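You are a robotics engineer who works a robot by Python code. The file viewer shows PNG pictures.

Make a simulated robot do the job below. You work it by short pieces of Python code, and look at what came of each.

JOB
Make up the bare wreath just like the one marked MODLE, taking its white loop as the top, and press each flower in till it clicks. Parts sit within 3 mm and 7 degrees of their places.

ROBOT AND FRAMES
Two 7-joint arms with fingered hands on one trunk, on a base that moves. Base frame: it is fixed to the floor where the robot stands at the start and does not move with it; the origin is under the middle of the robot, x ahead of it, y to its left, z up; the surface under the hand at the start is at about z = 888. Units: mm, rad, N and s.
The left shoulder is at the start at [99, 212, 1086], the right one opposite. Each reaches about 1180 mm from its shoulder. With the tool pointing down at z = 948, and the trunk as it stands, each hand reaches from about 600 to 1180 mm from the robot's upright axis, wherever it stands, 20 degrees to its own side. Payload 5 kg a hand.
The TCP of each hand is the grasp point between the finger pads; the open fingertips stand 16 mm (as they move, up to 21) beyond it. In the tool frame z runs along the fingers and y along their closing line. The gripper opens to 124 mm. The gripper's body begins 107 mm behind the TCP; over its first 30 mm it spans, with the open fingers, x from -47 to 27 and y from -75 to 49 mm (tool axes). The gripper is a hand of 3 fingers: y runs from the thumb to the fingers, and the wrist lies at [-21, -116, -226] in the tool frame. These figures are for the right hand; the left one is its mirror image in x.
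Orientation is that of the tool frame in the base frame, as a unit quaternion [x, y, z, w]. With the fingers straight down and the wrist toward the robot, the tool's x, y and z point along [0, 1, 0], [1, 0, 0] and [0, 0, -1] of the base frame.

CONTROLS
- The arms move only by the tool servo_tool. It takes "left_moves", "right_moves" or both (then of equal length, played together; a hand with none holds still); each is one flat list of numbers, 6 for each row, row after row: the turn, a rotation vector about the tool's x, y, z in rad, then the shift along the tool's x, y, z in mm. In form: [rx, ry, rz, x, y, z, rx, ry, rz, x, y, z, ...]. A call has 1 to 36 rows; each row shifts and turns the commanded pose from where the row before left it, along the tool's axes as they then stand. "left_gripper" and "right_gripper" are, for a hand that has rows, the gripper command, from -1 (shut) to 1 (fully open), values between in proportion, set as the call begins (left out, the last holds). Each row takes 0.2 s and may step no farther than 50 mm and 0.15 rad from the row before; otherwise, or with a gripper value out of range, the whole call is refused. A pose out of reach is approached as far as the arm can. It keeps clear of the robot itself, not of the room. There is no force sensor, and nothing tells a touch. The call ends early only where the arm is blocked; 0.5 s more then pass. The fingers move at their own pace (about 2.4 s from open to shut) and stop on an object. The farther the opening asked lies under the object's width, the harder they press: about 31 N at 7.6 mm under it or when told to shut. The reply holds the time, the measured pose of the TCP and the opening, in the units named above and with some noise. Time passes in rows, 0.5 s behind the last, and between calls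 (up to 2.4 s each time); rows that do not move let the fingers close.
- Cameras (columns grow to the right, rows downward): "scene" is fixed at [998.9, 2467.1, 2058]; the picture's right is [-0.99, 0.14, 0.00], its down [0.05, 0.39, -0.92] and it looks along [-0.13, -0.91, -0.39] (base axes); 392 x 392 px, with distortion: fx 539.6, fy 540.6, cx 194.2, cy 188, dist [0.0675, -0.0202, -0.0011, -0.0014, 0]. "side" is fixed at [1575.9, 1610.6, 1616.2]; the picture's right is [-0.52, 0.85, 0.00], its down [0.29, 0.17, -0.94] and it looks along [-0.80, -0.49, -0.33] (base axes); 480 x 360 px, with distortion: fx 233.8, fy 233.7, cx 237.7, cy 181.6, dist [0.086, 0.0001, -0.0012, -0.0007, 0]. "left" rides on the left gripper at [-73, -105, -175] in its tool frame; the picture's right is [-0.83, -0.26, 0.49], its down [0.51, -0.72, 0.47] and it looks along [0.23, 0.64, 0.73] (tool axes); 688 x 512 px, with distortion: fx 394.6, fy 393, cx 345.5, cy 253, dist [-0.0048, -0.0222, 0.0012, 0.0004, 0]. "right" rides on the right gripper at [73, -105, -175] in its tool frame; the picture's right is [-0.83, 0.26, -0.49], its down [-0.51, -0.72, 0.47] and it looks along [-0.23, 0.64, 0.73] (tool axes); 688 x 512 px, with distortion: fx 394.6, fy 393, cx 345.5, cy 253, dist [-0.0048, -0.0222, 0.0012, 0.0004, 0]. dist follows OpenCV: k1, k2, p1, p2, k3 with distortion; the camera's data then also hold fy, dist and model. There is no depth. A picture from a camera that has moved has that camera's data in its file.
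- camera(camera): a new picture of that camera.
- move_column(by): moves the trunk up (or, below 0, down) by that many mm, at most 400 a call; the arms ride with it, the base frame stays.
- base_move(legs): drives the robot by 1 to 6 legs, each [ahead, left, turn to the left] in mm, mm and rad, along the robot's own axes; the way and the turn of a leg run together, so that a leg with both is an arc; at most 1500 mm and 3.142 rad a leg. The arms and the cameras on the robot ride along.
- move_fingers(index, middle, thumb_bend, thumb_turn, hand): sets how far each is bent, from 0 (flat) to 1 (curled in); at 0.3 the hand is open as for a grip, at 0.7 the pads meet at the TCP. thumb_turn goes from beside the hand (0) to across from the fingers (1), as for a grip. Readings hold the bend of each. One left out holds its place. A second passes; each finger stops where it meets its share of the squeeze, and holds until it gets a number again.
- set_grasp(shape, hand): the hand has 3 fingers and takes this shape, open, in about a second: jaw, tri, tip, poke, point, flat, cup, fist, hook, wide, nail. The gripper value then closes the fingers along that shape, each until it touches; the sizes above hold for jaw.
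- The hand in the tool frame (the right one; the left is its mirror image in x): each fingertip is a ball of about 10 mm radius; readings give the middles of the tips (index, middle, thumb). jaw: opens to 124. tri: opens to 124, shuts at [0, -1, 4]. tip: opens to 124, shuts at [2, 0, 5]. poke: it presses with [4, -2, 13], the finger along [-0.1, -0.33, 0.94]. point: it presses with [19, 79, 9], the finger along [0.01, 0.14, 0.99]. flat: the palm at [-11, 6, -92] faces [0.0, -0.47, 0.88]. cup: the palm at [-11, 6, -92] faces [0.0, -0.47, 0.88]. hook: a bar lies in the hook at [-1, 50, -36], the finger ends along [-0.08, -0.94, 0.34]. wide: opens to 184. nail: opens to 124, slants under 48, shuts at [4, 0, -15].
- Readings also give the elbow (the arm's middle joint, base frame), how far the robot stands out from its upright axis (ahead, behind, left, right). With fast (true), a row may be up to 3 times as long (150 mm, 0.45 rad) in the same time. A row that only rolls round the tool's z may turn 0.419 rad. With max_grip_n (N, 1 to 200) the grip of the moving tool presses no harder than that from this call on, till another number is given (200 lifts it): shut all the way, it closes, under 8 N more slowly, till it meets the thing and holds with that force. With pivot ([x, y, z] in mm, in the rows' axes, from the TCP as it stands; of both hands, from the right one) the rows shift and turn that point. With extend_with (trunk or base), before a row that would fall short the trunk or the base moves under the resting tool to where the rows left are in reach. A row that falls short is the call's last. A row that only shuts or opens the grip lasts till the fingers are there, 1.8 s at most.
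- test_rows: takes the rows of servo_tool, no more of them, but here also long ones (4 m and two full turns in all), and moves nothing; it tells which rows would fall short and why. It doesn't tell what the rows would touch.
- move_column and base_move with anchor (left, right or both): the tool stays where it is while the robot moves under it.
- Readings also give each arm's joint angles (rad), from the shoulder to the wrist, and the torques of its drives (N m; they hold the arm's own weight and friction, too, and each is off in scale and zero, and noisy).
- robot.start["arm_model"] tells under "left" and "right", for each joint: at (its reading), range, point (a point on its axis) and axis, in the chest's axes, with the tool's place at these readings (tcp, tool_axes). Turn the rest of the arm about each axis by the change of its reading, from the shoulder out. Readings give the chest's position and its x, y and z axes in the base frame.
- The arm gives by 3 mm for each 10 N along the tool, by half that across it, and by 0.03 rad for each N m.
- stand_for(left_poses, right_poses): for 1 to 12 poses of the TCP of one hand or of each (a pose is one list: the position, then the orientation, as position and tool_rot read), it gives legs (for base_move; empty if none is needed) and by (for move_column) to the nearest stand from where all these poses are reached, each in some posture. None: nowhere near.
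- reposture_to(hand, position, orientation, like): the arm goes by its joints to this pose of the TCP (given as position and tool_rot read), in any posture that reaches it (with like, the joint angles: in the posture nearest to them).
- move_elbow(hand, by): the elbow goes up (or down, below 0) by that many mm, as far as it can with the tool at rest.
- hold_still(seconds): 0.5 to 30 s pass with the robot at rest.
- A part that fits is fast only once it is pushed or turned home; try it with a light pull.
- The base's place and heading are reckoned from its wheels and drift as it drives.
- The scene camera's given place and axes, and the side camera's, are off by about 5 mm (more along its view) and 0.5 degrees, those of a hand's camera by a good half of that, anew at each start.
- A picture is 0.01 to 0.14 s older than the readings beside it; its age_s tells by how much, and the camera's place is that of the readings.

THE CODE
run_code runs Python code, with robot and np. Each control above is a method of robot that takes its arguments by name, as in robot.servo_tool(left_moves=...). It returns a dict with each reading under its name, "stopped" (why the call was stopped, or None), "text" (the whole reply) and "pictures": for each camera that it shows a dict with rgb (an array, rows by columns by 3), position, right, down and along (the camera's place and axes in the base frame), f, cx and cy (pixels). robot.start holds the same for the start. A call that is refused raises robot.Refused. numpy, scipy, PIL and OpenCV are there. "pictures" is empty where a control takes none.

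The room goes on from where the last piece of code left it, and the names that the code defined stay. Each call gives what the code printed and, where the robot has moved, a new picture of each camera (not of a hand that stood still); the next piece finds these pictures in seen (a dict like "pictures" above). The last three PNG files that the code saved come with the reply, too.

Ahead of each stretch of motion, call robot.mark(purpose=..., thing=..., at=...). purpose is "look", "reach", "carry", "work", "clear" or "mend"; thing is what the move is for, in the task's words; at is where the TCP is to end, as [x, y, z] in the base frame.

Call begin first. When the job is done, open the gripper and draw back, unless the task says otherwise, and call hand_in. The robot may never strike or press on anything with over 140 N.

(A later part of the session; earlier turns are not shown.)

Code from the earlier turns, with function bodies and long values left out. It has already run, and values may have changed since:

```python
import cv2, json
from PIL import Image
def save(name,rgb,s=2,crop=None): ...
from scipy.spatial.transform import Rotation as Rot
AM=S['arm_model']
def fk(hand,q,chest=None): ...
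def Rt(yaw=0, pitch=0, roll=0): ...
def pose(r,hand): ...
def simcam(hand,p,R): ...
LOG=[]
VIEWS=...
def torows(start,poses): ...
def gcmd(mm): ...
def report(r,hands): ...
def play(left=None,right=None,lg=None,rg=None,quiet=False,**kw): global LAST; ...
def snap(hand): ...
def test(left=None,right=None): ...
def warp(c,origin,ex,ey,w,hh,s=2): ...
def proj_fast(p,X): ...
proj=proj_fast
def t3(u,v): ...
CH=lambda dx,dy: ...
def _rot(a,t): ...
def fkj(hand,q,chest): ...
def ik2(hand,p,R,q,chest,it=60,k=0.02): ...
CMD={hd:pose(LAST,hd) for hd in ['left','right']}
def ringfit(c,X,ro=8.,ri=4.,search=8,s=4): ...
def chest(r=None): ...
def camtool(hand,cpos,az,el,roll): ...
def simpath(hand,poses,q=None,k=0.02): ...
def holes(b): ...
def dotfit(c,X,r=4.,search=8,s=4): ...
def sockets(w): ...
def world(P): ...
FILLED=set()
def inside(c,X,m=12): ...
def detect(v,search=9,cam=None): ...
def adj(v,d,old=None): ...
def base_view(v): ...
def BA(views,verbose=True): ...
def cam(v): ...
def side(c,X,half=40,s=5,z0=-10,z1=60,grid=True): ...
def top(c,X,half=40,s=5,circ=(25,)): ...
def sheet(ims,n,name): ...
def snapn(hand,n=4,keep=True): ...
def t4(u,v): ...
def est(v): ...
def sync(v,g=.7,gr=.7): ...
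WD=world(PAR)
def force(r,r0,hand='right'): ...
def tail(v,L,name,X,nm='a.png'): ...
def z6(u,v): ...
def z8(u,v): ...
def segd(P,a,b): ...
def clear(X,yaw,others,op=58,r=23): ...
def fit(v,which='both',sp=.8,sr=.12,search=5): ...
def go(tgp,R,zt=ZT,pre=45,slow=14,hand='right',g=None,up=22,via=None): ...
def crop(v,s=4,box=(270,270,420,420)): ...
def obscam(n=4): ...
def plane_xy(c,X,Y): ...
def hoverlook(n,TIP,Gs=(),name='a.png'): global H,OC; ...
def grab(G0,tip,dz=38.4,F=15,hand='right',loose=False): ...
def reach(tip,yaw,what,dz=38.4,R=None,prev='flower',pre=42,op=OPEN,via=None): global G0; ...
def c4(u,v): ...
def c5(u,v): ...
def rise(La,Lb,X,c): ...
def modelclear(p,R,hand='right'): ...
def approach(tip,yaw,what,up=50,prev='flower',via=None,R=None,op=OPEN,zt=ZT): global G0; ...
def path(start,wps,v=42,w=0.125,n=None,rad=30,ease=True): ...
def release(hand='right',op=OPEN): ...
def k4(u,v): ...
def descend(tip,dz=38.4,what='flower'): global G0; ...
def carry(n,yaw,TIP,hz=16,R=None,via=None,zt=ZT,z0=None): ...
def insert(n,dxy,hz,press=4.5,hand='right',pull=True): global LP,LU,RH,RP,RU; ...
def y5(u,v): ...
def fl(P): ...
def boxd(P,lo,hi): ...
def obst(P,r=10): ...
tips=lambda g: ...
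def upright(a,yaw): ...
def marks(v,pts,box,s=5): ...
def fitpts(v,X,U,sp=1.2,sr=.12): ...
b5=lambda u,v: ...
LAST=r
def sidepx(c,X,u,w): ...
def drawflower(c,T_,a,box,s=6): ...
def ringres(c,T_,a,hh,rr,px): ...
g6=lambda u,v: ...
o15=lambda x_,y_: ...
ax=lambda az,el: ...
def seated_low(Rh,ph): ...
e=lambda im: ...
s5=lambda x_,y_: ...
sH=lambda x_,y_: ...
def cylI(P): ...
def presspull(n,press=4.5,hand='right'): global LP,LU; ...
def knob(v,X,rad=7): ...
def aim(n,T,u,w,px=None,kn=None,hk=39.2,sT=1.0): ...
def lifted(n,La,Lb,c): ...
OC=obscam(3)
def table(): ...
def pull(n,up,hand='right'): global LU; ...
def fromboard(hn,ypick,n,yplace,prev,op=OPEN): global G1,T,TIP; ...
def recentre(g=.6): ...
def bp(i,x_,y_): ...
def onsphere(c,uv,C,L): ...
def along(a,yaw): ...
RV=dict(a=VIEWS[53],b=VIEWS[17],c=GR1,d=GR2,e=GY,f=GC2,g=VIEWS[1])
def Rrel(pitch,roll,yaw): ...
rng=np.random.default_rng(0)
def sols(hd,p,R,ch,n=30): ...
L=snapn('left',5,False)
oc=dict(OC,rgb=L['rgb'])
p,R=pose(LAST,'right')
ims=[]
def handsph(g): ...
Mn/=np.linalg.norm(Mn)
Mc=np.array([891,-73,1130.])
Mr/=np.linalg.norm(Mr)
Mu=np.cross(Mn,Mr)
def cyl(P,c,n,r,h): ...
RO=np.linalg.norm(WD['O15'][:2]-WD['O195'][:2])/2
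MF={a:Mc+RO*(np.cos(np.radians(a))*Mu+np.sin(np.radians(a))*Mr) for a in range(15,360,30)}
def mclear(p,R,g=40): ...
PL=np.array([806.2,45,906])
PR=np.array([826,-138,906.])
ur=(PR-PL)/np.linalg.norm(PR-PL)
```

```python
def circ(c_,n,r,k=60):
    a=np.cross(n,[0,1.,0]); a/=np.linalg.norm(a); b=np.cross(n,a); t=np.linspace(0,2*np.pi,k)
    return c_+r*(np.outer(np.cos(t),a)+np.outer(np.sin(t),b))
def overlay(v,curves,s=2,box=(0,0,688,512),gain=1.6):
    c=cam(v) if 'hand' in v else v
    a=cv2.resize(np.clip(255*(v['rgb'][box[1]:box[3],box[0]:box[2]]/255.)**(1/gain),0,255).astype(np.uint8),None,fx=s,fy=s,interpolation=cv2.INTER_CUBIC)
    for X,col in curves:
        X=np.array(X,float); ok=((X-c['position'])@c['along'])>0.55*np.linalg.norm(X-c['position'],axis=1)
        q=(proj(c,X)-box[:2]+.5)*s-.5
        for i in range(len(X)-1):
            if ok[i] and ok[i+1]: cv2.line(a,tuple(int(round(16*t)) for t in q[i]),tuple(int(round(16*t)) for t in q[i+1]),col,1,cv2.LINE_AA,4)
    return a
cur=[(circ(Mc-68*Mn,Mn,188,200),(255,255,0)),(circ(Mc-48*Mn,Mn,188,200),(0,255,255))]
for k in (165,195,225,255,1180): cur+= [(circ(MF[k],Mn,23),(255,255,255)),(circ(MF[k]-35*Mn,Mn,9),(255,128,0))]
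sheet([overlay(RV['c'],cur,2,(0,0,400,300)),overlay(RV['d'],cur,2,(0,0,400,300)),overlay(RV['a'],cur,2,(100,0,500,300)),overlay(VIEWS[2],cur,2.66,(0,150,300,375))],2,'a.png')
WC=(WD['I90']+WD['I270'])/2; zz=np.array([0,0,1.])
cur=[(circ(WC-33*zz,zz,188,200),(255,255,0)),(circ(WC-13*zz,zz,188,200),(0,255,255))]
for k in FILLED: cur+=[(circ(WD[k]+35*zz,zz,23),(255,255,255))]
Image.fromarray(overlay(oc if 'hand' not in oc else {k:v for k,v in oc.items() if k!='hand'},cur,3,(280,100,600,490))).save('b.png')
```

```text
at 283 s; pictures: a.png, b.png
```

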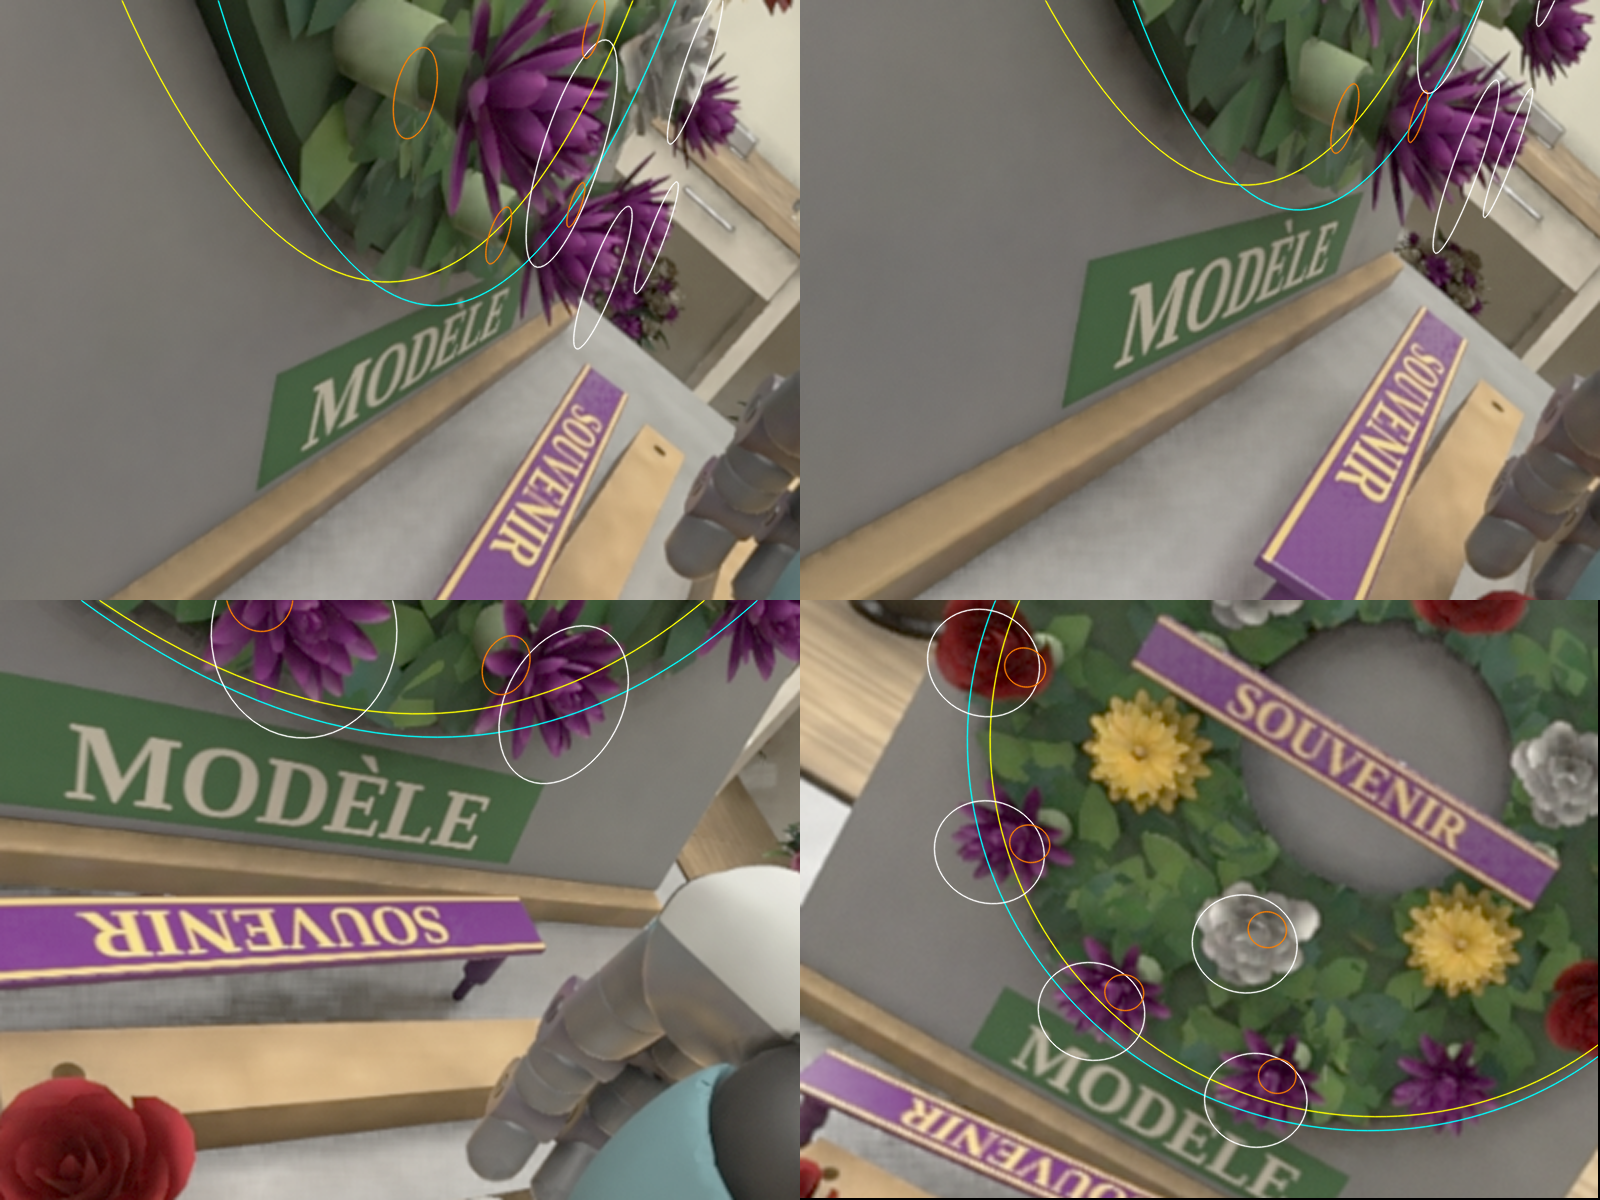

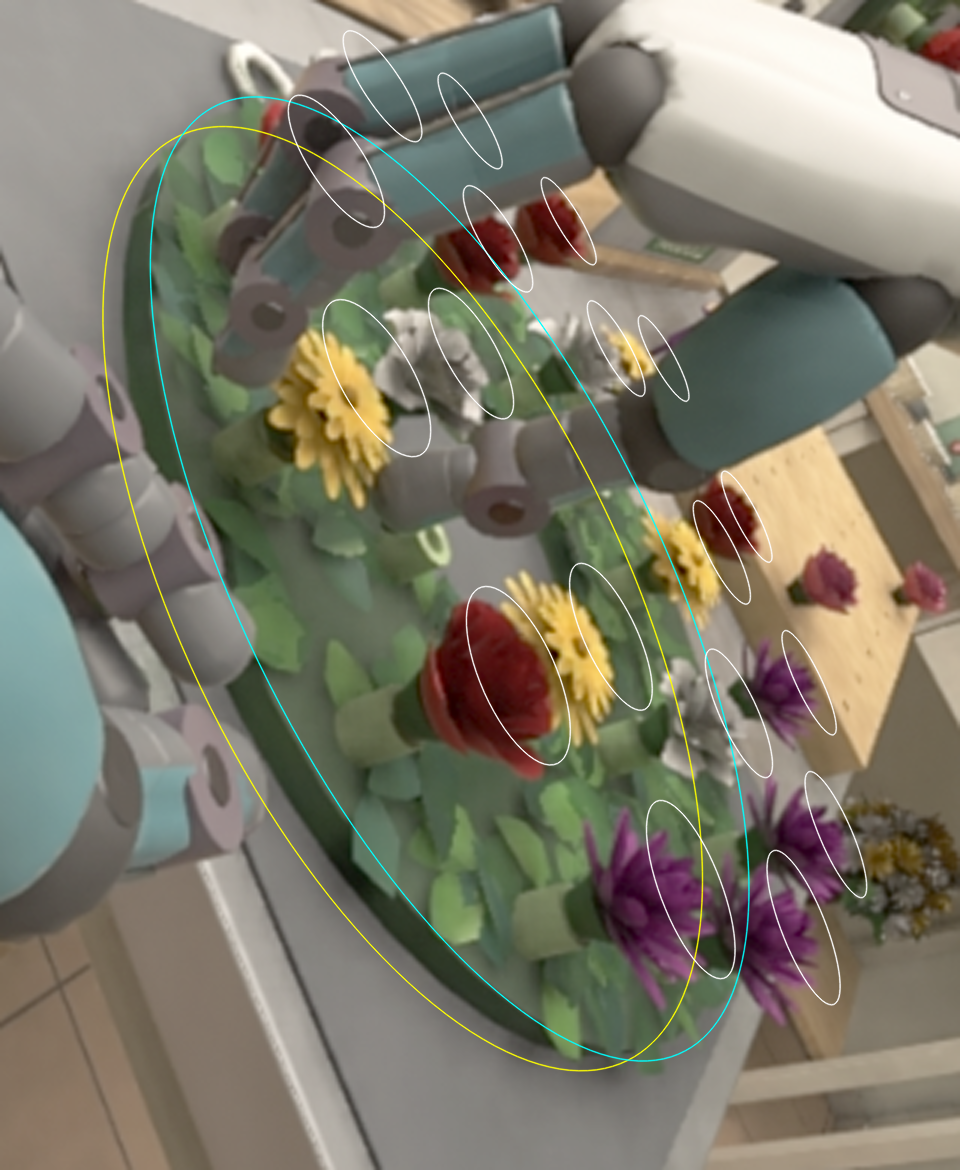

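```python
def mclear(p,R,g=40,hand='right'):
    S=handsph(g).copy()
    if hand=='left': S[:,0]*=-1
    P=S[:,:3]@R.T+p; o={}
    for k,c_ in MF.items(): o[k]=(cyl(P,c_+2*Mu-2*Mn,Mn,23,30)-S[:,3]).min()
    o['ring']=(cyl(P,Mc+2*Mu-44*Mn,Mn,186,24)-S[:,3]).min()
    o['board']=((P-(Mc-66*Mn))@Mn-S[:,3]).min()
    k=min(o,key=o.get); return round(float(o[k]),1),k
for hd in ('right','left'):
 for s_ in ((30,35,40,45) if hd=='right' else (40,45,50)):
  for roll in (0,-5,-10,-15):
    print(hd,s_,roll,[ (pt,)+mclear(PL+ur*s_+[0,0,4],Rt(6.3,pt,roll),38,hd) for pt in (4,8,12,16)])
print(robot.start.get('chest position'),robot.start.get('chest axes'),robot.start.get('trunk travel left (down, up)'))
print(sorted({(tuple(np.round(r['chest position'],0)),round(r['chest axes'][0][2],2),tuple(r['trunk travel left (down, up)'])) for r in LOG})[::6])
```

```text
right 30 0 [(4, -4.8, 225), (8, 1.3, 225), (12, 1.1, 195), (16, 0.8, 195)]
right 30 -5 [(4, -4.7, 225), (8, 0.7, 225), (12, 5.4, 225), (16, 6.2, 195)]
right 30 -10 [(4, -7.4, 225), (8, -3.4, 225), (12, 1.4, 225), (16, 6.3, 225)]
right 30 -15 [(4, -11.3, 225), (8, -4.9, 225), (12, -1.0, 225), (16, 3.7, 225)]
right 35 0 [(4, -4.2, 225), (8, -3.5, 195), (12, -3.9, 195), (16, -4.2, 195)]
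right 35 -5 [(4, -4.8, 225), (8, 1.4, 225), (12, 1.6, 195), (16, 1.2, 195)]
right 35 -10 [(4, -6.2, 225), (8, -1.1, 225), (12, 4.0, 225), (16, 5.8, 195)]
right 35 -15 [(4, -9.0, 225), (8, -4.2, 225), (12, 0.5, 225), (16, 5.6, 225)]
right 40 0 [(4, -8.2, 195), (8, -8.5, 195), (12, -8.8, 195), (16, -9.2, 195)]
right 40 -5 [(4, -4.3, 225), (8, -2.8, 195), (12, -3.3, 195), (16, -3.8, 195)]
right 40 -10 [(4, -4.3, 225), (8, 1.3, 225), (12, 1.6, 195), (16, 0.9, 195)]
right 40 -15 [(4, -7.3, 225), (8, -2.5, 225), (12, 2.8, 225), (16, 4.8, 195)]
right 45 0 [(4, -13.2, 195), (8, -13.5, 195), (12, -13.8, 195), (16, -13.6, 195)]
right 45 -5 [(4, -7.5, 195), (8, -7.8, 195), (12, -8.3, 195), (16, -8.8, 195)]
right 45 -10 [(4, -4.0, 225), (8, -2.9, 195), (12, -3.3, 195), (16, -4.0, 195)]
right 45 -15 [(4, -5.5, 225), (8, 0.1, 225), (12, 0.9, 195), (16, 0.1, 195)]
left 40 0 [(4, -9.9, 225), (8, -4.9, 225), (12, -4.4, 195), (16, -2.9, 195)]
left 40 -5 [(4, -11.1, 225), (8, -5.5, 225), (12, -1.7, 225), (16, 1.6, 195)]
left 40 -10 [(4, -9.2, 225), (8, -5.5, 225), (12, -1.1, 225), (16, 3.6, 225)]
left 40 -15 [(4, -7.7, 225), (8, -3.4, 225), (12, 1.1, 225), (16, 4.7, 225)]
left 45 0 [(4, -9.7, 195), (8, -9.6, 195), (12, -9.1, 195), (16, -7.6, 195)]
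left 45 -5 [(4, -9.7, 225), (8, -5.3, 225), (12, -3.8, 195), (16, -3.2, 195)]
left 45 -10 [(4, -9.3, 225), (8, -5.7, 225), (12, -1.1, 225), (16, 1.4, 195)]
left 45 -15 [(4, -8.7, 225), (8, -4.6, 225), (12, 0.3, 225), (16, 4.0, 225)]
left 50 0 [(4, -14.6, 195), (8, -14.2, 195), (12, -11.9, 195), (16, -11.2, 195)]
left 50 -5 [(4, -8.3, 195), (8, -8.8, 195), (12, -8.4, 195), (16, -7.8, 195)]
left 50 -10 [(4, -8.4, 225), (8, -5.5, 225), (12, -3.2, 195), (16, -3.3, 195)]
left 50 -15 [(4, -9.1, 225), (8, -5.1, 225), (12, 0.2, 225), (16, 1.3, 195)]
[83.2, 0.6, 1098.7] [[0.8074, 0.0, -0.59], [0.0, 1.0, 0.0], [0.59, 0.0, 0.8074]] [-275.0, 288.0]
[((np.float64(61.0), np.float64(249.0), np.float64(1200.0)), -0.51, (-385.0, 179.0)), ((np.float64(62.0), np.float64(248.0), np.float64(1203.0)), -0.51, (-385.0, 179.0)), ((np.float64(63.0), np.float64(248.0), np.float64(1201.0)), -0.51, (-385.0, 179.0)), ((np.float64(63.0), np.float64(250.0), np.float64(1198.0)), -0.51, (-385.0, 179.0)), ((np.float64(64.0), np.float64(248.0), np.float64(1199.0)), -0.51, (-385.0, 179.0)), ((np.float64(64.0), np.float64(249.0), np.float64(1198.0)), -0.51, (-385.0, 179.0)), ((np.float64(65.0), np.float64(248.0), np.float64(1199.0)), -0.51, (-385.0, 179.0)), ((np.float64(65.0), np.float64(249.0), np.float64(1202.0)), -0.51, (-385.0, 179.0)), ((np.float64(83.0), np.float64(0.0), np.float64(1098.0)), -0.59, (-275.0, 288.0))]
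at 283 s; pictures: none, as the robot has not moved
```

```python
def fullpath(pt,roll,s_=35,off=(0,0,0),ptp=None,zc=1000):
    off=np.array(off,float); ptp=pt if ptp is None else ptp
    p0,R0=CMD['right']; Rg=Rt(6.3,pt,roll); g=PL+ur*s_+[0,0,4]
    w=[(p0+[0,0,70],R0),(np.array([760,330,990.]),Rt(20,pt/2,roll/2)),(g+[-45,60,50],Rg),(g,Rg),(g+[-30,60,50],Rg),(np.array([700,180,zc])-off*.3,Rt(-30,pt,roll))]
    e_=np.array([723,387.+s_,928])
    for k,yw in enumerate((-70,-110,-145,-179)):
        w.append((np.array([700+5*k,230+(e_[1]-230)*(k+1)/4,zc])-off,Rt(yw,ptp,roll)))
    w.append((e_-off,Rt(-179,ptp,roll)))
    return w
for pt,roll,off in [(12,-7,(0,0,0)),(8,-7,(0,0,0)),(12,-7,(100,0,0))]:
    print(pt,roll,off,test(right=fullpath(pt,roll,off=off))[:900]); print()
for off in [(0,0,0),(60,0,0),(100,0,0),(150,0,0),(0,100,0),(100,-100,0),(0,0,60),(80,0,60),(120,0,100)]:
    ch=chest(); ch=(ch[0]+off,ch[1]); row=[]
    for pt in (4,8,12,16):
        q=np.array([2.11,-0.09,-1.9,0.74,-0.72,1.89,0.84]); e_,q,el=ik2('right',np.array([723,422,928.]),Rt(-179,pt,-7),q,ch,it=150,k=.02)
        row.append((pt,round(e_,1),round(q[5],2),round(q[1],2),round(q[2],2),round(q[3],2)))
    print(off,[tuple(map(float,r_)) for r_ in row])
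```

```text
12 -7 (0, 0, 0) right hand would fall short: row 9, 10 (row 9: joint 3, 6 at its end (1 is at the shoulder); short by 7.0 mm and 0.07 rad; another posture of the arm reaches the last pose; with extend_with the robot looks for a place from which the rows are in reach)
right fingertips at the last pose, as now bent (base frame): [[693.0, 413.0, 926.0], [694.0, 438.0, 929.0], [755.0, 422.0, 916.0]]

8 -7 (0, 0, 0) every row is in reach
right fingertips at the last pose, as now bent (base frame): [[693.0, 413.0, 924.0], [694.0, 438.0, 927.0], [756.0, 422.0, 918.0]]

12 -7 (100, 0, 0) every row is in reach
right fingertips at the last pose, as now bent (base frame): [[593.0, 413.0, 926.0], [594.0, 438.0, 929.0], [655.0, 422.0, 916.0]]

(0, 0, 0) [(4.0, 0.0, 1.77, -0.06, -1.87, 0.88), (8.0, 0.0, 1.84, -0.09, -1.9, 0.79), (12.0, 0.0, 1.92, -0.14, -1.92, 0.69), (16.0, 2.2, 2.01, -0.19, -1.95, 0.56)]
(60, 0, 0) [(4.0, 0.0, 1.66, 0.04, -1.83, 1.16), (8.0, 0.0, 1.71, 0.02, -1.85, 1.09), (12.0, 0.0, 1.76, -0.01, -1.87, 1.03), (16.0, 0.0, 1.82, -0.03, -1.89, 0.96)]
(100, 0, 0) [(4.0, 0.0, 1.6, 0.09, -1.79, 1.31), (8.0, 0.0, 1.64, 0.07, -1.81, 1.25), (12.0, 0.0, 1.69, 0.05, -1.83, 1.19), (16.0, 0.0, 1.74, 0.03, -1.85, 1.14)]
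(150, 0, 0) [(4.0, 0.0, 1.53, 0.14, -1.76, 1.47), (8.0, 0.0, 1.57, 0.12, -1.77, 1.42), (12.0, 0.0, 1.6, 0.11, -1.79, 1.37), (16.0, 0.0, 1.65, 0.09, -1.81, 1.32)]
(0, 100, 0) [(4.0, 0.0, 1.74, 0.14, -1.91, 1.09), (8.0, 0.0, 1.8, 0.11, -1.95, 1.02), (12.0, 0.0, 1.86, 0.08, -1.98, 0.94), (16.0, 0.0, 1.93, 0.04, -2.0, 0.86)]
(100, -100, 0) [(4.0, 0.0, 1.64, -0.12, -1.76, 1.07), (8.0, 0.0, 1.69, -0.14, -1.77, 1.0), (12.0, 0.0, 1.74, -0.16, -1.79, 0.93), (16.0, 0.0, 1.8, -0.19, -1.8, 0.86)]
(0, 0, 60) [(4.0, 0.0, 1.74, -0.07, -1.87, 0.85), (8.0, 0.0, 1.82, -0.11, -1.89, 0.75), (12.0, 0.0, 1.9, -0.16, -1.91, 0.63), (16.0, 0.0, 2.01, -0.22, -1.93, 0.48)]
(80, 0, 60) [(4.0, 0.0, 1.6, 0.06, -1.82, 1.21), (8.0, 0.0, 1.64, 0.04, -1.84, 1.15), (12.0, 0.0, 1.7, 0.01, -1.86, 1.08), (16.0, 0.0, 1.75, -0.01, -1.88, 1.01)]
(120, 0, 100) [(4.0, 0.0, 1.52, 0.1, -1.8, 1.33), (8.0, 0.0, 1.57, 0.08, -1.81, 1.27), (12.0, 0.0, 1.61, 0.06, -1.83, 1.21), (16.0, 0.0, 1.66, 0.03, -1.85, 1.15)]
at 283 s; pictures: scene, side
```

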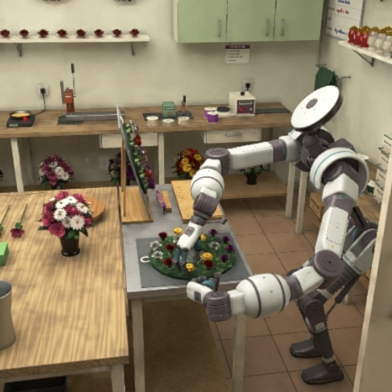

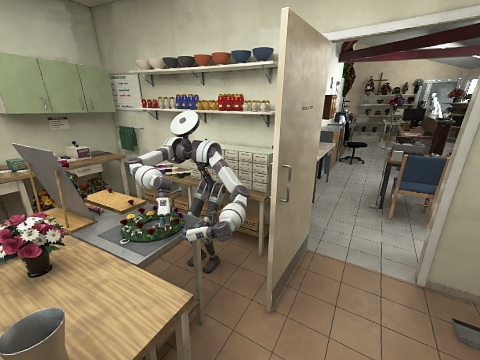

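```python
Rg=Rt(6.3,11,-6); G=PL+ur*33+[0,0,3]; print(G)
tips=lambda g:np.array([[0,-(g/2+11),3.4],[8.6,g/2+9.3,5.3],[-15.9,g/2+10,5.3]])
print((tips(25)@Rg.T+G),(tips(38)@Rg.T+G))
for d in [(0,0,0),(-2,0,8),(-4,1,16),(-8,1,24),(-16,2,32),(-26,4,42),(-40,8,52),(-45,30,60),(-45,60,70),(-45,100,75)]:
    print(d,mclear(G+d,Rg,38),mclear(G+d,Rg,52),mclear(G+d,Rg,25))
```

```text
[809.75  12.19 909.  ]
[[787.5    9.38 901.2 ]
 [831.31  22.62 907.1 ]
 [834.18  -1.58 909.75]] [[781.16   8.68 899.96]
 [837.65  23.32 908.34]
 [840.53  -0.88 910.99]]
(0, 0, 0) (4.8, 195) (2.0, 'ring') (4.8, 195)
(-2, 0, 8) (4.2, 225) (2.9, 225) (4.3, 195)
(-4, 1, 16) (2.6, 225) (1.3, 225) (3.9, 225)
(-8, 1, 24) (3.1, 225) (1.3, 225) (4.5, 195)
(-16, 2, 32) (5.6, 195) (3.2, 225) (5.9, 195)
(-26, 4, 42) (8.3, 225) (4.8, 225) (11.7, 225)
(-40, 8, 52) (18.7, 225) (14.7, 225) (22.4, 225)
(-45, 30, 60) (23.9, 225) (19.8, 225) (27.3, 225)
(-45, 60, 70) (26.4, 225) (22.7, 225) (29.8, 225)
(-45, 100, 75) (47.2, 225) (44.7, 225) (49.4, 225)
at 283 s; pictures: none, as the robot has not moved
```

```python
FILLED=set(FILLED)|{'O285'} if not isinstance(FILLED,list) else (FILLED if 'O285' in FILLED else FILLED+['O285'])
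Rg=Rt(6.3,12,-6); G=PL+ur*33+[0,0,3]
look=G+[-36,14,46]
p0,R0=CMD['right']; a=(p0+[0,0,20],R0)
ps=path(CMD['right'],[a],v=11,ease=False)+path(a,[(np.r_[p0[:2],985],R0),(np.array([752,150,985.]),Rg),(look,Rg)],v=44,rad=45)
print(len(ps),min(mclear(p,R,54) for p,R in ps)); t=test(right=ps); print(t[:200])
if 'every row' in t:
    robot.mark(purpose='clear',thing='yellow flower',at=a[0].tolist())
    release('right',54)
    robot.mark(purpose='reach',thing='SOUVENIR ribbon',at=look.tolist())
    r=play(right=ps)
    V1=snapn('right',4); print(fit(V1,'board').keys(),V1.get('d'),V1.get('rms')); print(est(V1)[0]-CMD['right'][0])
    RC=np.array([(817.5,53.5,908),(793,51,908),(814.5,-146.5,908),(839.3,-144,908),(817.5,53.5,908)])
    Image.fromarray(overlay(V1,[(RC,(0,255,255)),([PL+[0,0,-46],PL],(0,255,0)),([PR+[0,0,-46],PR],(0,255,0))]+[(circ(MF[k],Mn,23),(255,255,255)) for k in (195,225)],3,(100,100,500,460),1.2)).save('a.png')
```

```text
19 (9.3, 225)
every row is in reach
right fingertips at the last pose, as now bent (base frame): [[803.0, 38.0, 954.0], [805.0, 13.0, 957.0], [742.0, 24.0, 944.0]]
right pos [772.4  26.5 953.9] err [-1.35  0.31 -1.1 ] roterr [-0.03 -0.21 -0.03] gap 53.4 q [2.09, 1.02, -1.64, 2.07, -2.44, 1.14, -2.01]
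t 288.7 stopped None
dict_keys(['H01']) [-0.56 -0.97  0.22  0.07 -0.03  0.05] 0.01136655307745599
[-1.36  1.86 -0.49]
at 289 s; pictures: scene, right, side, a.png
```

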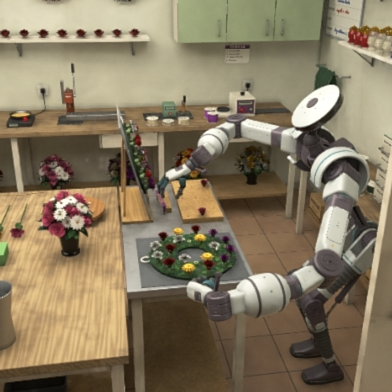

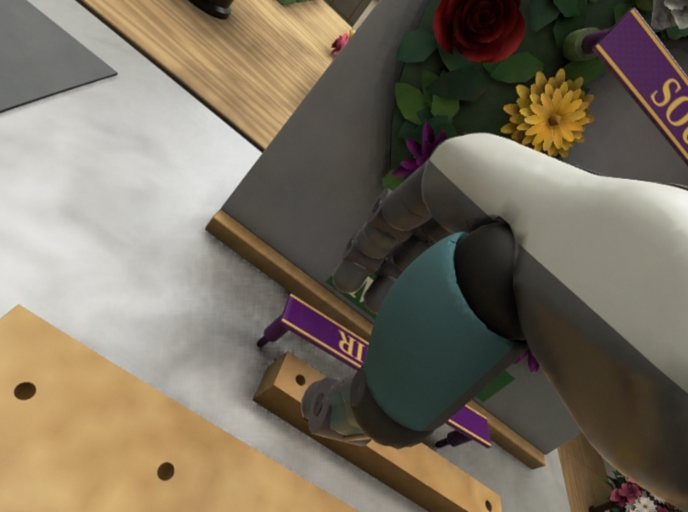

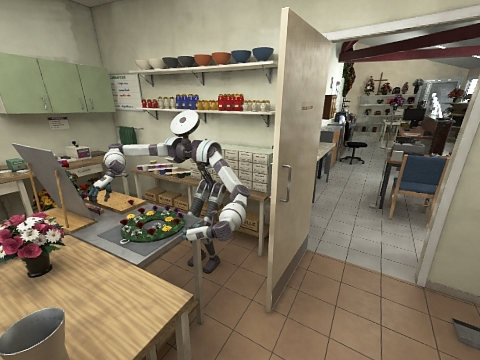

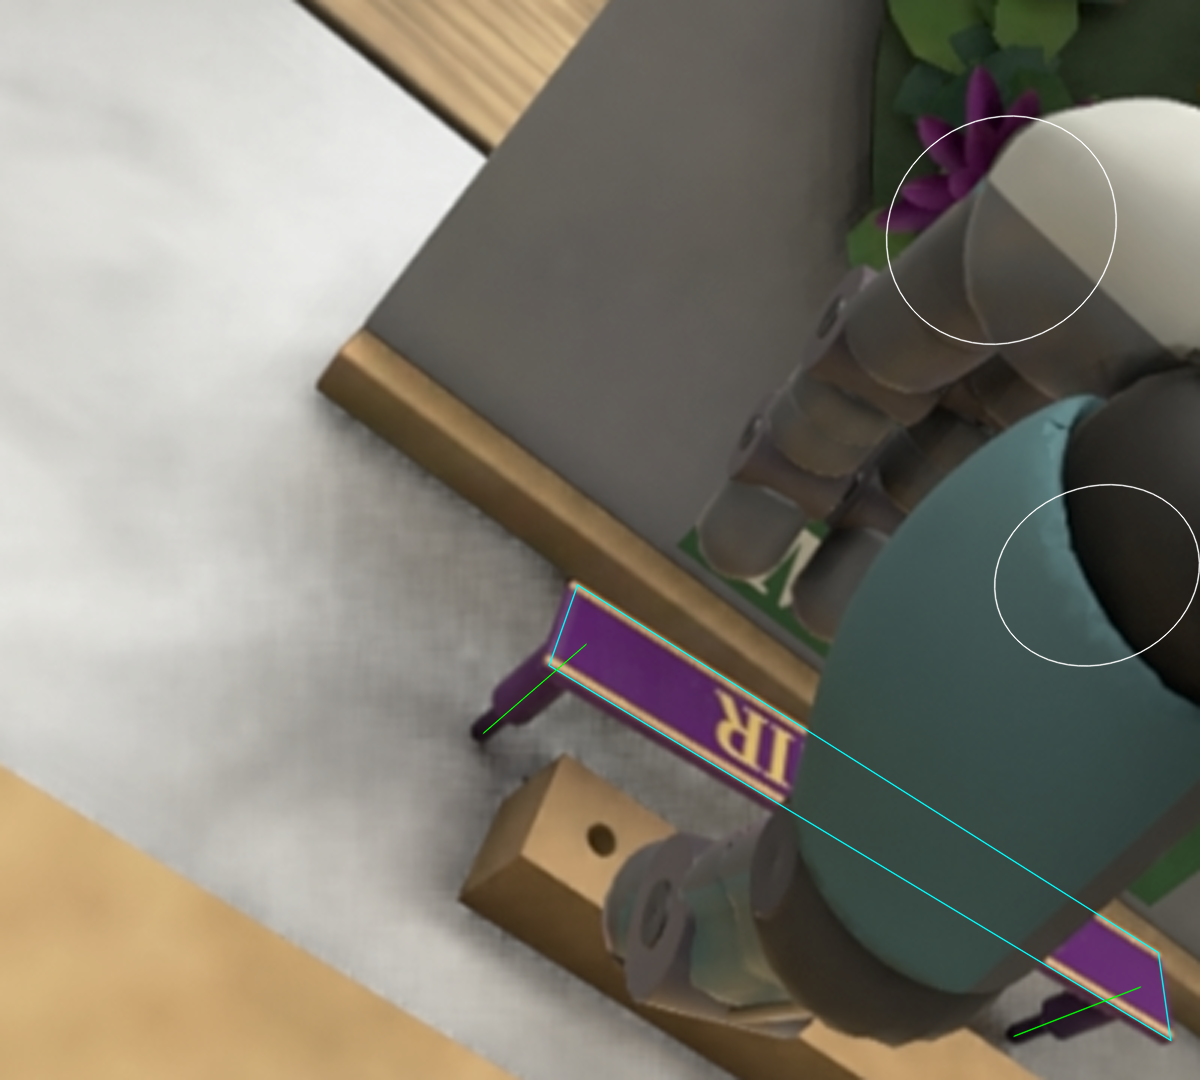

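```python
sync(V1,.7,.5)
ps=path(CMD['right'],[(G+[-9,1,24],Rg),(G+[-1.5,0,8],Rg),(G+[0,0,.3],Rg)],v=12,rad=8)
print(len(ps),[mclear(p,R,39) for p,R in ps])
robot.mark(purpose='reach',thing='SOUVENIR ribbon',at=G.tolist())
r=play(right=ps,rg=gcmd(39))
V2=snapn('right',4); print(fit(V2,'board').keys(),V2.get('d'),V2.get('rms')); print(est(V2)[0]-CMD['right'][0],r['right_fingertips'])
cv_=[(RC,(0,255,255)),([PL+[0,0,-46],PL],(0,255,0)),([PR+[0,0,-46],PR],(0,255,0))]
Image.fromarray(overlay(V2,cv_,3,(200,200,600,512),1.2)).save('a.png')
L=snapn('left',4,False); save('b.png',L['rgb'],6,(520,60,688,240))
```

```text
7 [(10.4, 225), (6.8, 225), (5.3, 225), (4.4, 225), (4.4, 195), (4.5, 195), (4.7, 195)]
right pos [781.1  20.3 935.1] err [-28.65   8.11  25.8 ] roterr [ 0.43 -8.65  0.1 ] gap 32.2 q [2.0, 1.05, -1.64, 2.09, -2.69, 1.06, -1.89]
t 291.5 stopped stopped in row 7 (right hand): the arm was blocked; the commanded pose is now the measured one
time_s: 291.5
left_position: [698.9, 745.6, 914.3]
left_tool_rot: [0.626, 0.478, -0.564, 0.248]
left_finger_gap: 6.4
left_shape: jaw
left_bend: [0.68, 0.68, 0.68, 1.0]
left_fingertips: [[-7.3, 12.5, 5.4], [15.3, 13.1, 3.8], [0.2, -13.4, 4.2]]
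left_joint angles: [1.229, 0.972, -0.461, 0.967, 2.253, -1.669, 0.002]
left_joint torques: [28.43, 26.89, 13.34, 9.5, 1.96, -0.1, -0.02]
left_elbow: [289.1, 849.4, 993.1]
right_position: [781.1, 20.3, 935.1]
right_tool_rot: [0.661, 0.726, 0.096, 0.161]
right_finger_gap: 32.2
right_shape: jaw
right_bend: [0.6, 0.58, 0.6, 1.0]
right_fingertips: [[8.2, 25.2, 5.5], [-16.2, 27.6, 4.9], [-0.2, -27.1, 4.4]]
right_joint angles: [1.997, 1.049, -1.642, 2.091, -2.69, 1.065, -1.89]
right_joint torques: [34.06, 2.17, 17.34, -6.16, -2.69, -1.78, 0.44]
right_elbow: [346.7, -362.4, 1159.4]
right joints allow a turn about the tool's z of: [5.411, -0.698]
trunk travel left (down, up): [-386.0, 178.0]
robot x, y, heading: [-0.5, 248.3, -0.005]
stands out: [841.0, 278.0, 815.0, 690.0]
chest position: [60.9, 248.8, 1201.8]
chest axes: [[0.8623, 0.0003, -0.5064], [-0.0002, 1.0, 0.0003], [0.5064, -0.0001, 0.8623]]
stopped in row 7 (right hand): the arm was blocked; the commanded pose is now the measured one
dict_keys(['H01']) [ 0.54 -0.04  0.28  0.01  0.04 -0.02] 0.004939699344194931
[-28.51   7.33  26.38] [[8.2, 25.2, 5.5], [-16.2, 27.6, 4.9], [-0.2, -27.1, 4.4]]
at 291 s; pictures: scene, right, side, a.png, b.png
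```

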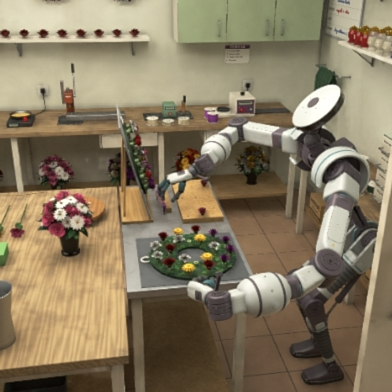

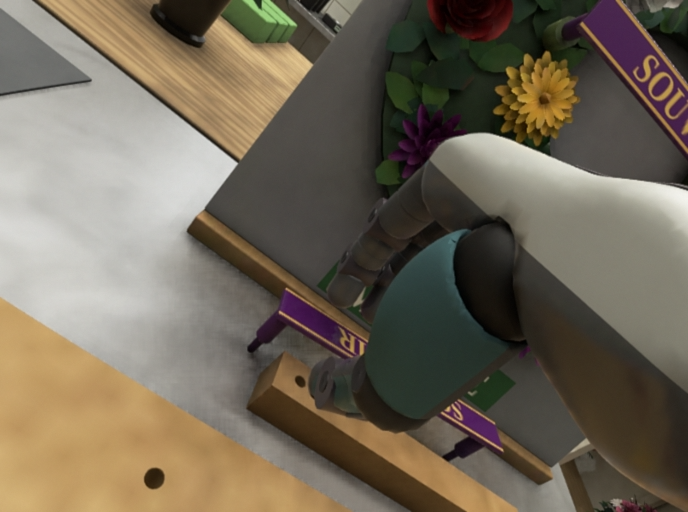

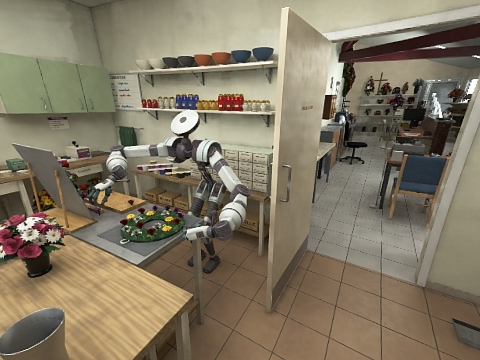

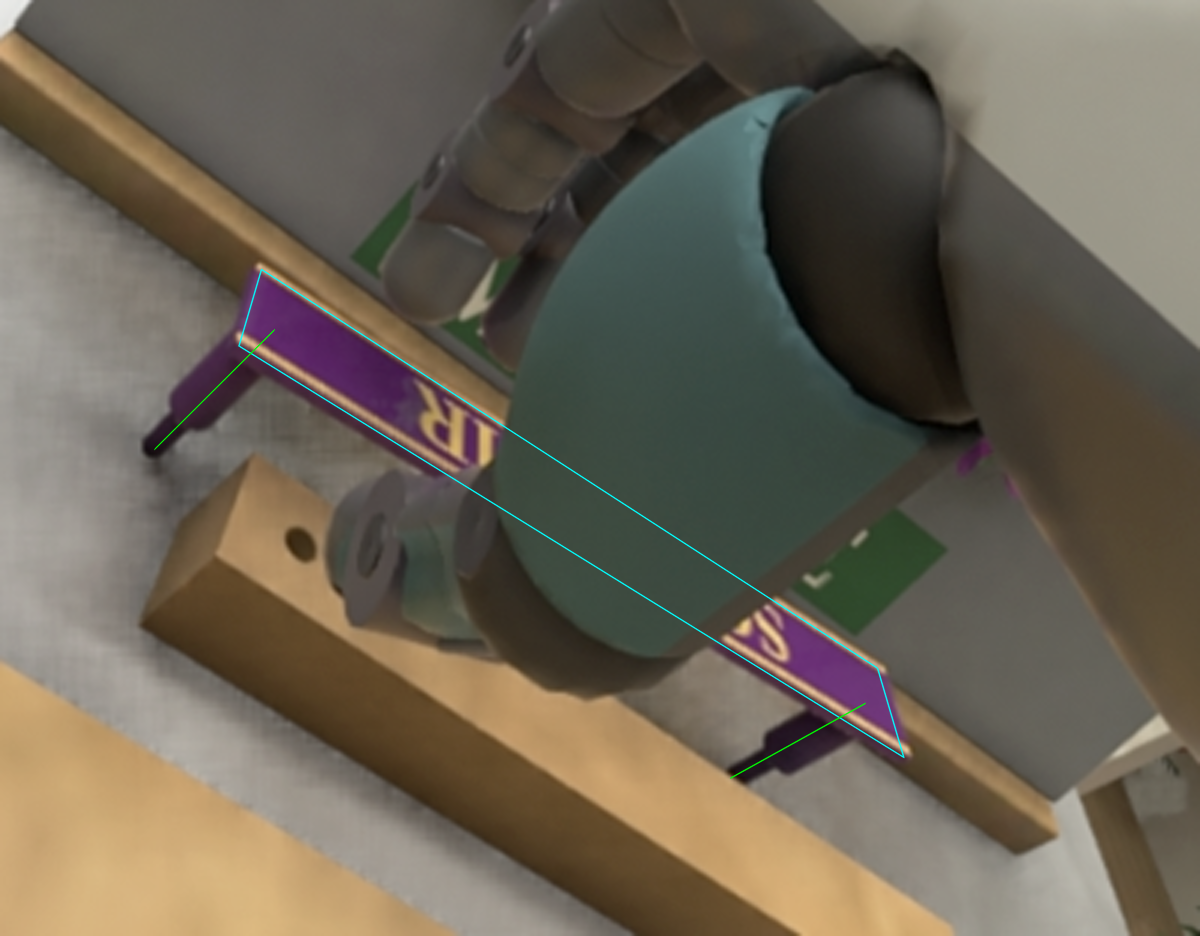

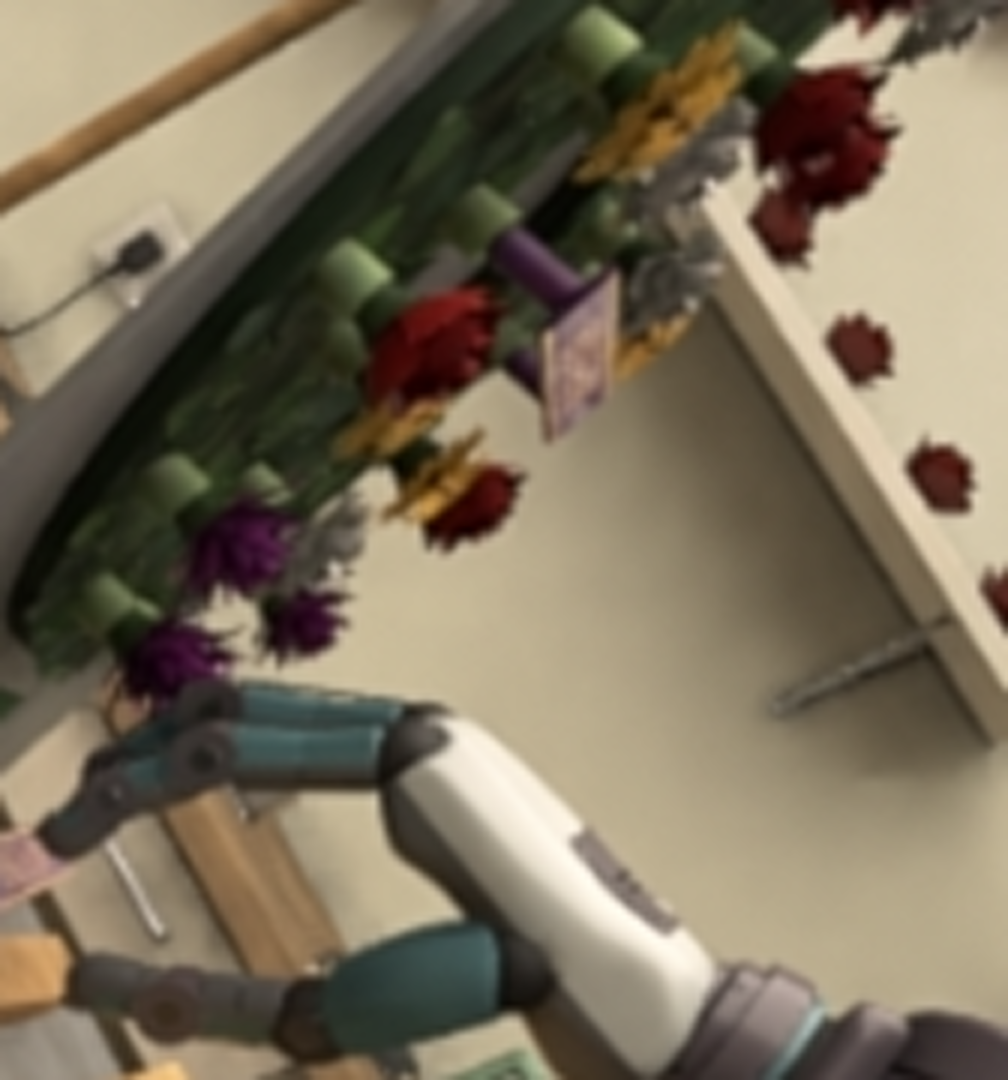

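```python
pm,Rm_=pose(LAST,'right'); pe,Re=est(V2); print(pm,pe,np.degrees(Rot.from_matrix(Re@Rm_.T).as_rotvec()))
CMD['right']=((pm+pe)/2,Re)
def hs2(g,tuck=False):
    d=(g-41.5)/2
    mid=[(-15.7,29.8+d,5,10),(-17,45+d*.9,-10,11),(-19,60+d*.6,-40,13),(-22,43,-98,14)]
    if tuck: mid=[(-16,-5,-40,10),(-17,10,-25,11),(-19,35,-38,13),(-22,43,-98,14)]
    ch=[[(8.7,29.8+d,5,10),(10,37+d*.9,-12,11),(12,47+d*.6,-38,13),(14,37,-98,14)],mid,
        [(0,-32-d,3.4,10),(0,-42-d*.8,-20,13),(2,-46-d*.5,-60,16),(5,-44,-115,22)],
        [(14,34,-100,16),(10,-30,-152,18)],[(-22,36,-100,16),(-27,-30,-152,20)],
        [(-15,-50,-165,38),(-21,-116,-226,55)],[(73,-105,-175,32),(40,-100,-190,30)]]
    S=[]
    for c_ in ch:
        c_=np.array(c_,float)
        for a,b in zip(c_[:-1],c_[1:]):
            for t in np.linspace(0,1,8): S.append(a+t*(b-a))
    return np.array(S)
def dclear(p,R,g=40,tuck=False,r=195,front=8):
    S=hs2(g,tuck); P=S[:,:3]@R.T+p
    d=cyl(P,Mc+2*Mu+front*Mn,Mn,r,90)-S[:,3]; i=d.argmin(); return round(float(d[i]),1),S[i,:3].round().tolist()
def pinchR(d,heading,rho):
    """tool orientation with tool vector d level at heading, hand leaning rho to the left about it"""
    d=np.array(d,float)/np.linalg.norm(d); z=np.array([0,0,1.])-d*d[2]; z/=np.linalg.norm(z); A=np.stack([np.cross(d,z),d,z],1)
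    return Rt(heading,0,-rho)@A.T
print('look',dclear(look,Rg,54),'now',dclear(*CMD['right'],34),'G',dclear(G,Rg))
T25=tips(25); dI=T25[1]-T25[0]; mI=(T25[1]+T25[0])/2
for s_ in (0,5,12):
    for rho in (35,45,55,62):
        R=pinchR(dI,6.3,rho); p=PL+ur*s_-R@mI; S=hs2(39); P=S[:,:3]@R.T+p
        print(s_,rho,dclear(p,R,39),dclear(p,R,39,True),'low',(P[:,2]-S[:,3]).min().round(),'cam',(p+R@[73,-105,-175]).round())
R=pinchR(dI,6.3,52); p=PL+ur*3-R@mI; R2=pinchR(dI,-179,52); p2=WD['I90']+[0,3,31]-R2@mI
w=[(np.array([755,50,950.]),Rt(6,18,-10)),(p+[-25,70,45],R),(p,R),(p+[-10,60,15],R),(np.array([760,230,1000.]),R),(np.array([760,280,1000.]),pinchR(dI,-55,52)),(np.array([740,330,1000.]),pinchR(dI,-120,52)),(p2+[0,0,50],R2),(p2,R2)]
print(test(right=w)[:500])
poses=path(CMD['right'],w,v=30,w=.1,rad=1)
for (e_,q,el),(pp,_) in list(zip(simpath('right',poses),poses))[::3]: print(pp.round(),round(e_,1),q,el.round())
```

```text
[781.1  20.3 935.1] [781.24  19.52 935.68] [-0.04 -0.01  0.05]
look (-4.3, [-17.0, 51.0, -10.0]) now (-3.1, [-18.0, 46.0, -19.0]) G (-32.3, [-20.0, 55.0, -57.0])
0 35 (-6.0, [-22.0, 43.0, -98.0]) (-6.0, [-22.0, 43.0, -98.0]) low 895.0 cam [ 691.  205. 1000.]
0 45 (7.8, [-19.0, 57.0, -48.0]) (11.8, [-22.0, 42.0, -89.0]) low 895.0 cam [690. 219. 969.]
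0 55 (16.0, [-19.0, 59.0, -40.0]) (24.7, [-19.0, 36.0, -47.0]) low 895.0 cam [689. 227. 935.]
0 62 (22.2, [-19.0, 59.0, -40.0]) (30.4, [-19.0, 35.0, -38.0]) low 880.0 cam [688. 229. 912.]
5 35 (-9.9, [-22.0, 43.0, -98.0]) (-9.9, [-22.0, 43.0, -98.0]) low 895.0 cam [ 692.  200. 1000.]
5 45 (4.5, [-20.0, 55.0, -57.0]) (8.0, [-22.0, 42.0, -89.0]) low 895.0 cam [690. 214. 969.]
5 55 (12.7, [-19.0, 59.0, -40.0]) (21.5, [-19.0, 36.0, -47.0]) low 895.0 cam [689. 222. 935.]
5 62 (18.9, [-19.0, 59.0, -40.0]) (27.3, [-19.0, 35.0, -38.0]) low 880.0 cam [689. 224. 912.]
12 35 (-14.7, [-22.0, 45.0, -90.0]) (-13.5, [-22.0, 42.0, -89.0]) low 895.0 cam [ 692.  193. 1000.]
12 45 (-0.1, [-20.0, 55.0, -57.0]) (2.6, [-22.0, 43.0, -98.0]) low 895.0 cam [691. 207. 969.]
12 55 (8.3, [-19.0, 59.0, -40.0]) (16.9, [-20.0, 37.0, -55.0]) low 895.0 cam [690. 215. 935.]
12 62 (14.4, [-19.0, 59.0, -40.0]) (23.0, [-19.0, 35.0, -38.0]) low 880.0 cam [690. 217. 912.]
right hand would fall short: row 6, 7, 8, 9 (row 6: joint 3, 6 at its end (1 is at the shoulder); short by 7.0 mm and 0.14 rad; another posture of the arm reaches the last pose; with extend_with the robot looks for a place from which the rows are in reach)
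right fingertips at the last pose, as now bent (base frame): [[700.0, 389.0, 925.0], [702.0, 404.0, 944.0], [753.0, 390.0, 920.0]]
[771.  31. 941.] 0.0 [ 2.01  1.03 -1.64  2.12 -2.67  1.14 -1.9 ] [ 354. -354. 1163.]
[762.  67. 952.] 0.0 [ 2.12  0.83 -1.74  2.11 -2.62  1.47 -1.91] [ 426. -294. 1192.]
[773.  92. 955.] 0.0 [ 2.29  0.59 -1.96  1.99 -2.52  1.68 -1.89] [ 490. -201. 1254.]
[785. 102. 950.] 0.0 [ 2.39  0.36 -2.17  1.84 -2.38  1.75 -1.87] [ 522. -106. 1304.]
[803.  60. 916.] 0.0 [ 2.37  0.41 -2.22  1.81 -2.44  1.68 -1.86] [ 518. -128. 1288.]
[786. 140. 948.] 0.0 [ 2.41  0.27 -2.19  1.8  -2.31  1.75 -1.83] [ 531.  -63. 1315.]
[764. 215. 991.] 0.0 [ 2.5   0.13 -2.17  1.77 -2.15  1.77 -1.8 ] [ 528.    6. 1356.]
[ 760.  241. 1000.] 0.0 [ 2.52 -0.02 -2.21  1.57 -1.9   1.85 -1.72] [ 525.   75. 1364.]
[ 760.  255. 1000.] 0.0 [ 2.49 -0.14 -2.28  1.32 -1.66  1.93 -1.67] [ 521.  131. 1350.]
[ 760.  269. 1000.] 8.3 [ 2.45 -0.25 -2.39  1.04 -1.42  2.01 -1.65] [ 517.  180. 1323.]
[ 759.  283. 1000.] 51.5 [ 2.37 -0.36 -2.56  0.72 -1.17  2.01 -1.65] [ 512.  223. 1278.]
[ 754.  296. 1000.] 140.7 [ 2.09 -0.4  -2.55  0.09 -1.31  2.01 -1.79] [ 512.  242. 1183.]
[ 749.  309. 1000.] 158.0 [ 2.13 -0.4  -2.43  0.11 -1.1   2.01 -1.45] [ 521.  220. 1213.]
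[ 743.  322. 1000.] 174.8 [ 2.15 -0.37 -2.3   0.11 -0.81  2.01 -1.01] [ 527.  203. 1219.]
[738. 336. 998.] 193.3 [ 2.15 -0.23 -2.15  0.23 -0.52  2.01 -0.47] [ 525.  211. 1170.]
[734. 353. 992.] 64.1 [ 2.17 -0.04 -2.07  0.57 -0.24  2.01 -0.05] [ 555.   89. 1205.]
[729. 370. 986.] 0.0 [ 2.17  0.15 -1.93  0.9  -0.22  1.83  0.21] [ 556.   -2. 1212.]
[725. 387. 980.] 0.0 [ 2.14  0.31 -1.83  1.17 -0.25  1.46  0.41] [ 544.  -77. 1202.]
[724. 389. 929.] 0.0 [ 2.05  0.32 -1.77  1.17 -0.34  1.41  0.41] [ 542.  -82. 1159.]
at 291 s; pictures: scene, side
```

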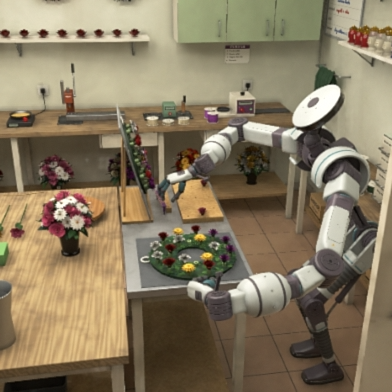

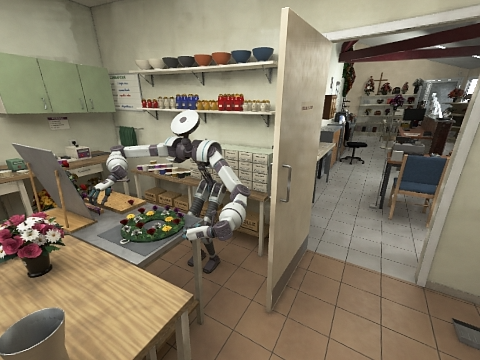

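```python
RHO=53
dT=np.array([2.,45,2]); mT=np.array([2.,0,5])
R=pinchR(dT,6.3,RHO); p=PL+ur*2-R@mT; R2=pinchR(dT,-179,RHO); p2=WD['I90']+[0,2,31]-R2@mT
print(dclear(p,R,40,True),dclear(p,R,40,False))
def turn(xm,ym,zm,lm):
    w=[(np.array([755,30,945.]),CMD['right'][1]),(p+[-35,75,50],R),(p,R),(p+[-5,30,10],R),(np.array([750,170,985.]),R)]
    for yw,f in ((-25,.55),(-55,.9),(-90,1),(-125,.9),(-155,.5)):
        t=(6-yw)/185; base=np.array([750,170,985.])*(1-t)+(p2+[0,0,60])*t
        w.append((base+f*(np.array([xm,ym,zm])-np.array([737,280,985])),pinchR(dT,yw,RHO+f*(lm-RHO))))
    return w+[(p2+[0,0,60],R2),(p2,R2)]
for a in [(680,230,1080,25),(680,200,1110,10),(640,150,1080,25),(700,250,1130,0)]:
    w=turn(*a); poses=path(CMD['right'],w,v=40,w=.12,rad=1); s=simpath('right',poses)
    Q=np.array([x[1] for x in s]); print(a,'err',max(x[0] for x in s).round(1),Q.min(0),Q.max(0))
    print('   ',test(right=w).split('\n')[0][:200])
```

```text
(28.0, [-19.0, 36.0, -47.0]) (22.6, [-19.0, 60.0, -40.0])
(680, 230, 1080, 25) err 7.0 [ 1.99  0.03 -2.28  1.09 -2.69  1.11 -2.03] [ 2.7   1.06 -1.63  2.16 -0.32  2.01  0.32]
    every row is in reach
(680, 200, 1110, 10) err 0.0 [ 1.99  0.12 -2.19  1.12 -2.69  1.11 -2.03] [ 2.74  1.06 -1.63  2.16 -0.35  1.99  0.35]
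    every row is in reach
(640, 150, 1080, 25) err 0.0 [ 1.99  0.22 -2.25  1.17 -2.69  1.11 -2.03] [ 2.74  1.06 -1.63  2.16 -0.33  1.99  0.33]
    every row is in reach
(700, 250, 1130, 0) err 0.0 [ 1.99  0.   -2.18  1.04 -2.69  1.11 -2.03] [ 2.74  1.06 -1.63  2.16 -0.37  2.    0.37]
    every row is in reach
at 291 s; pictures: scene, side
```

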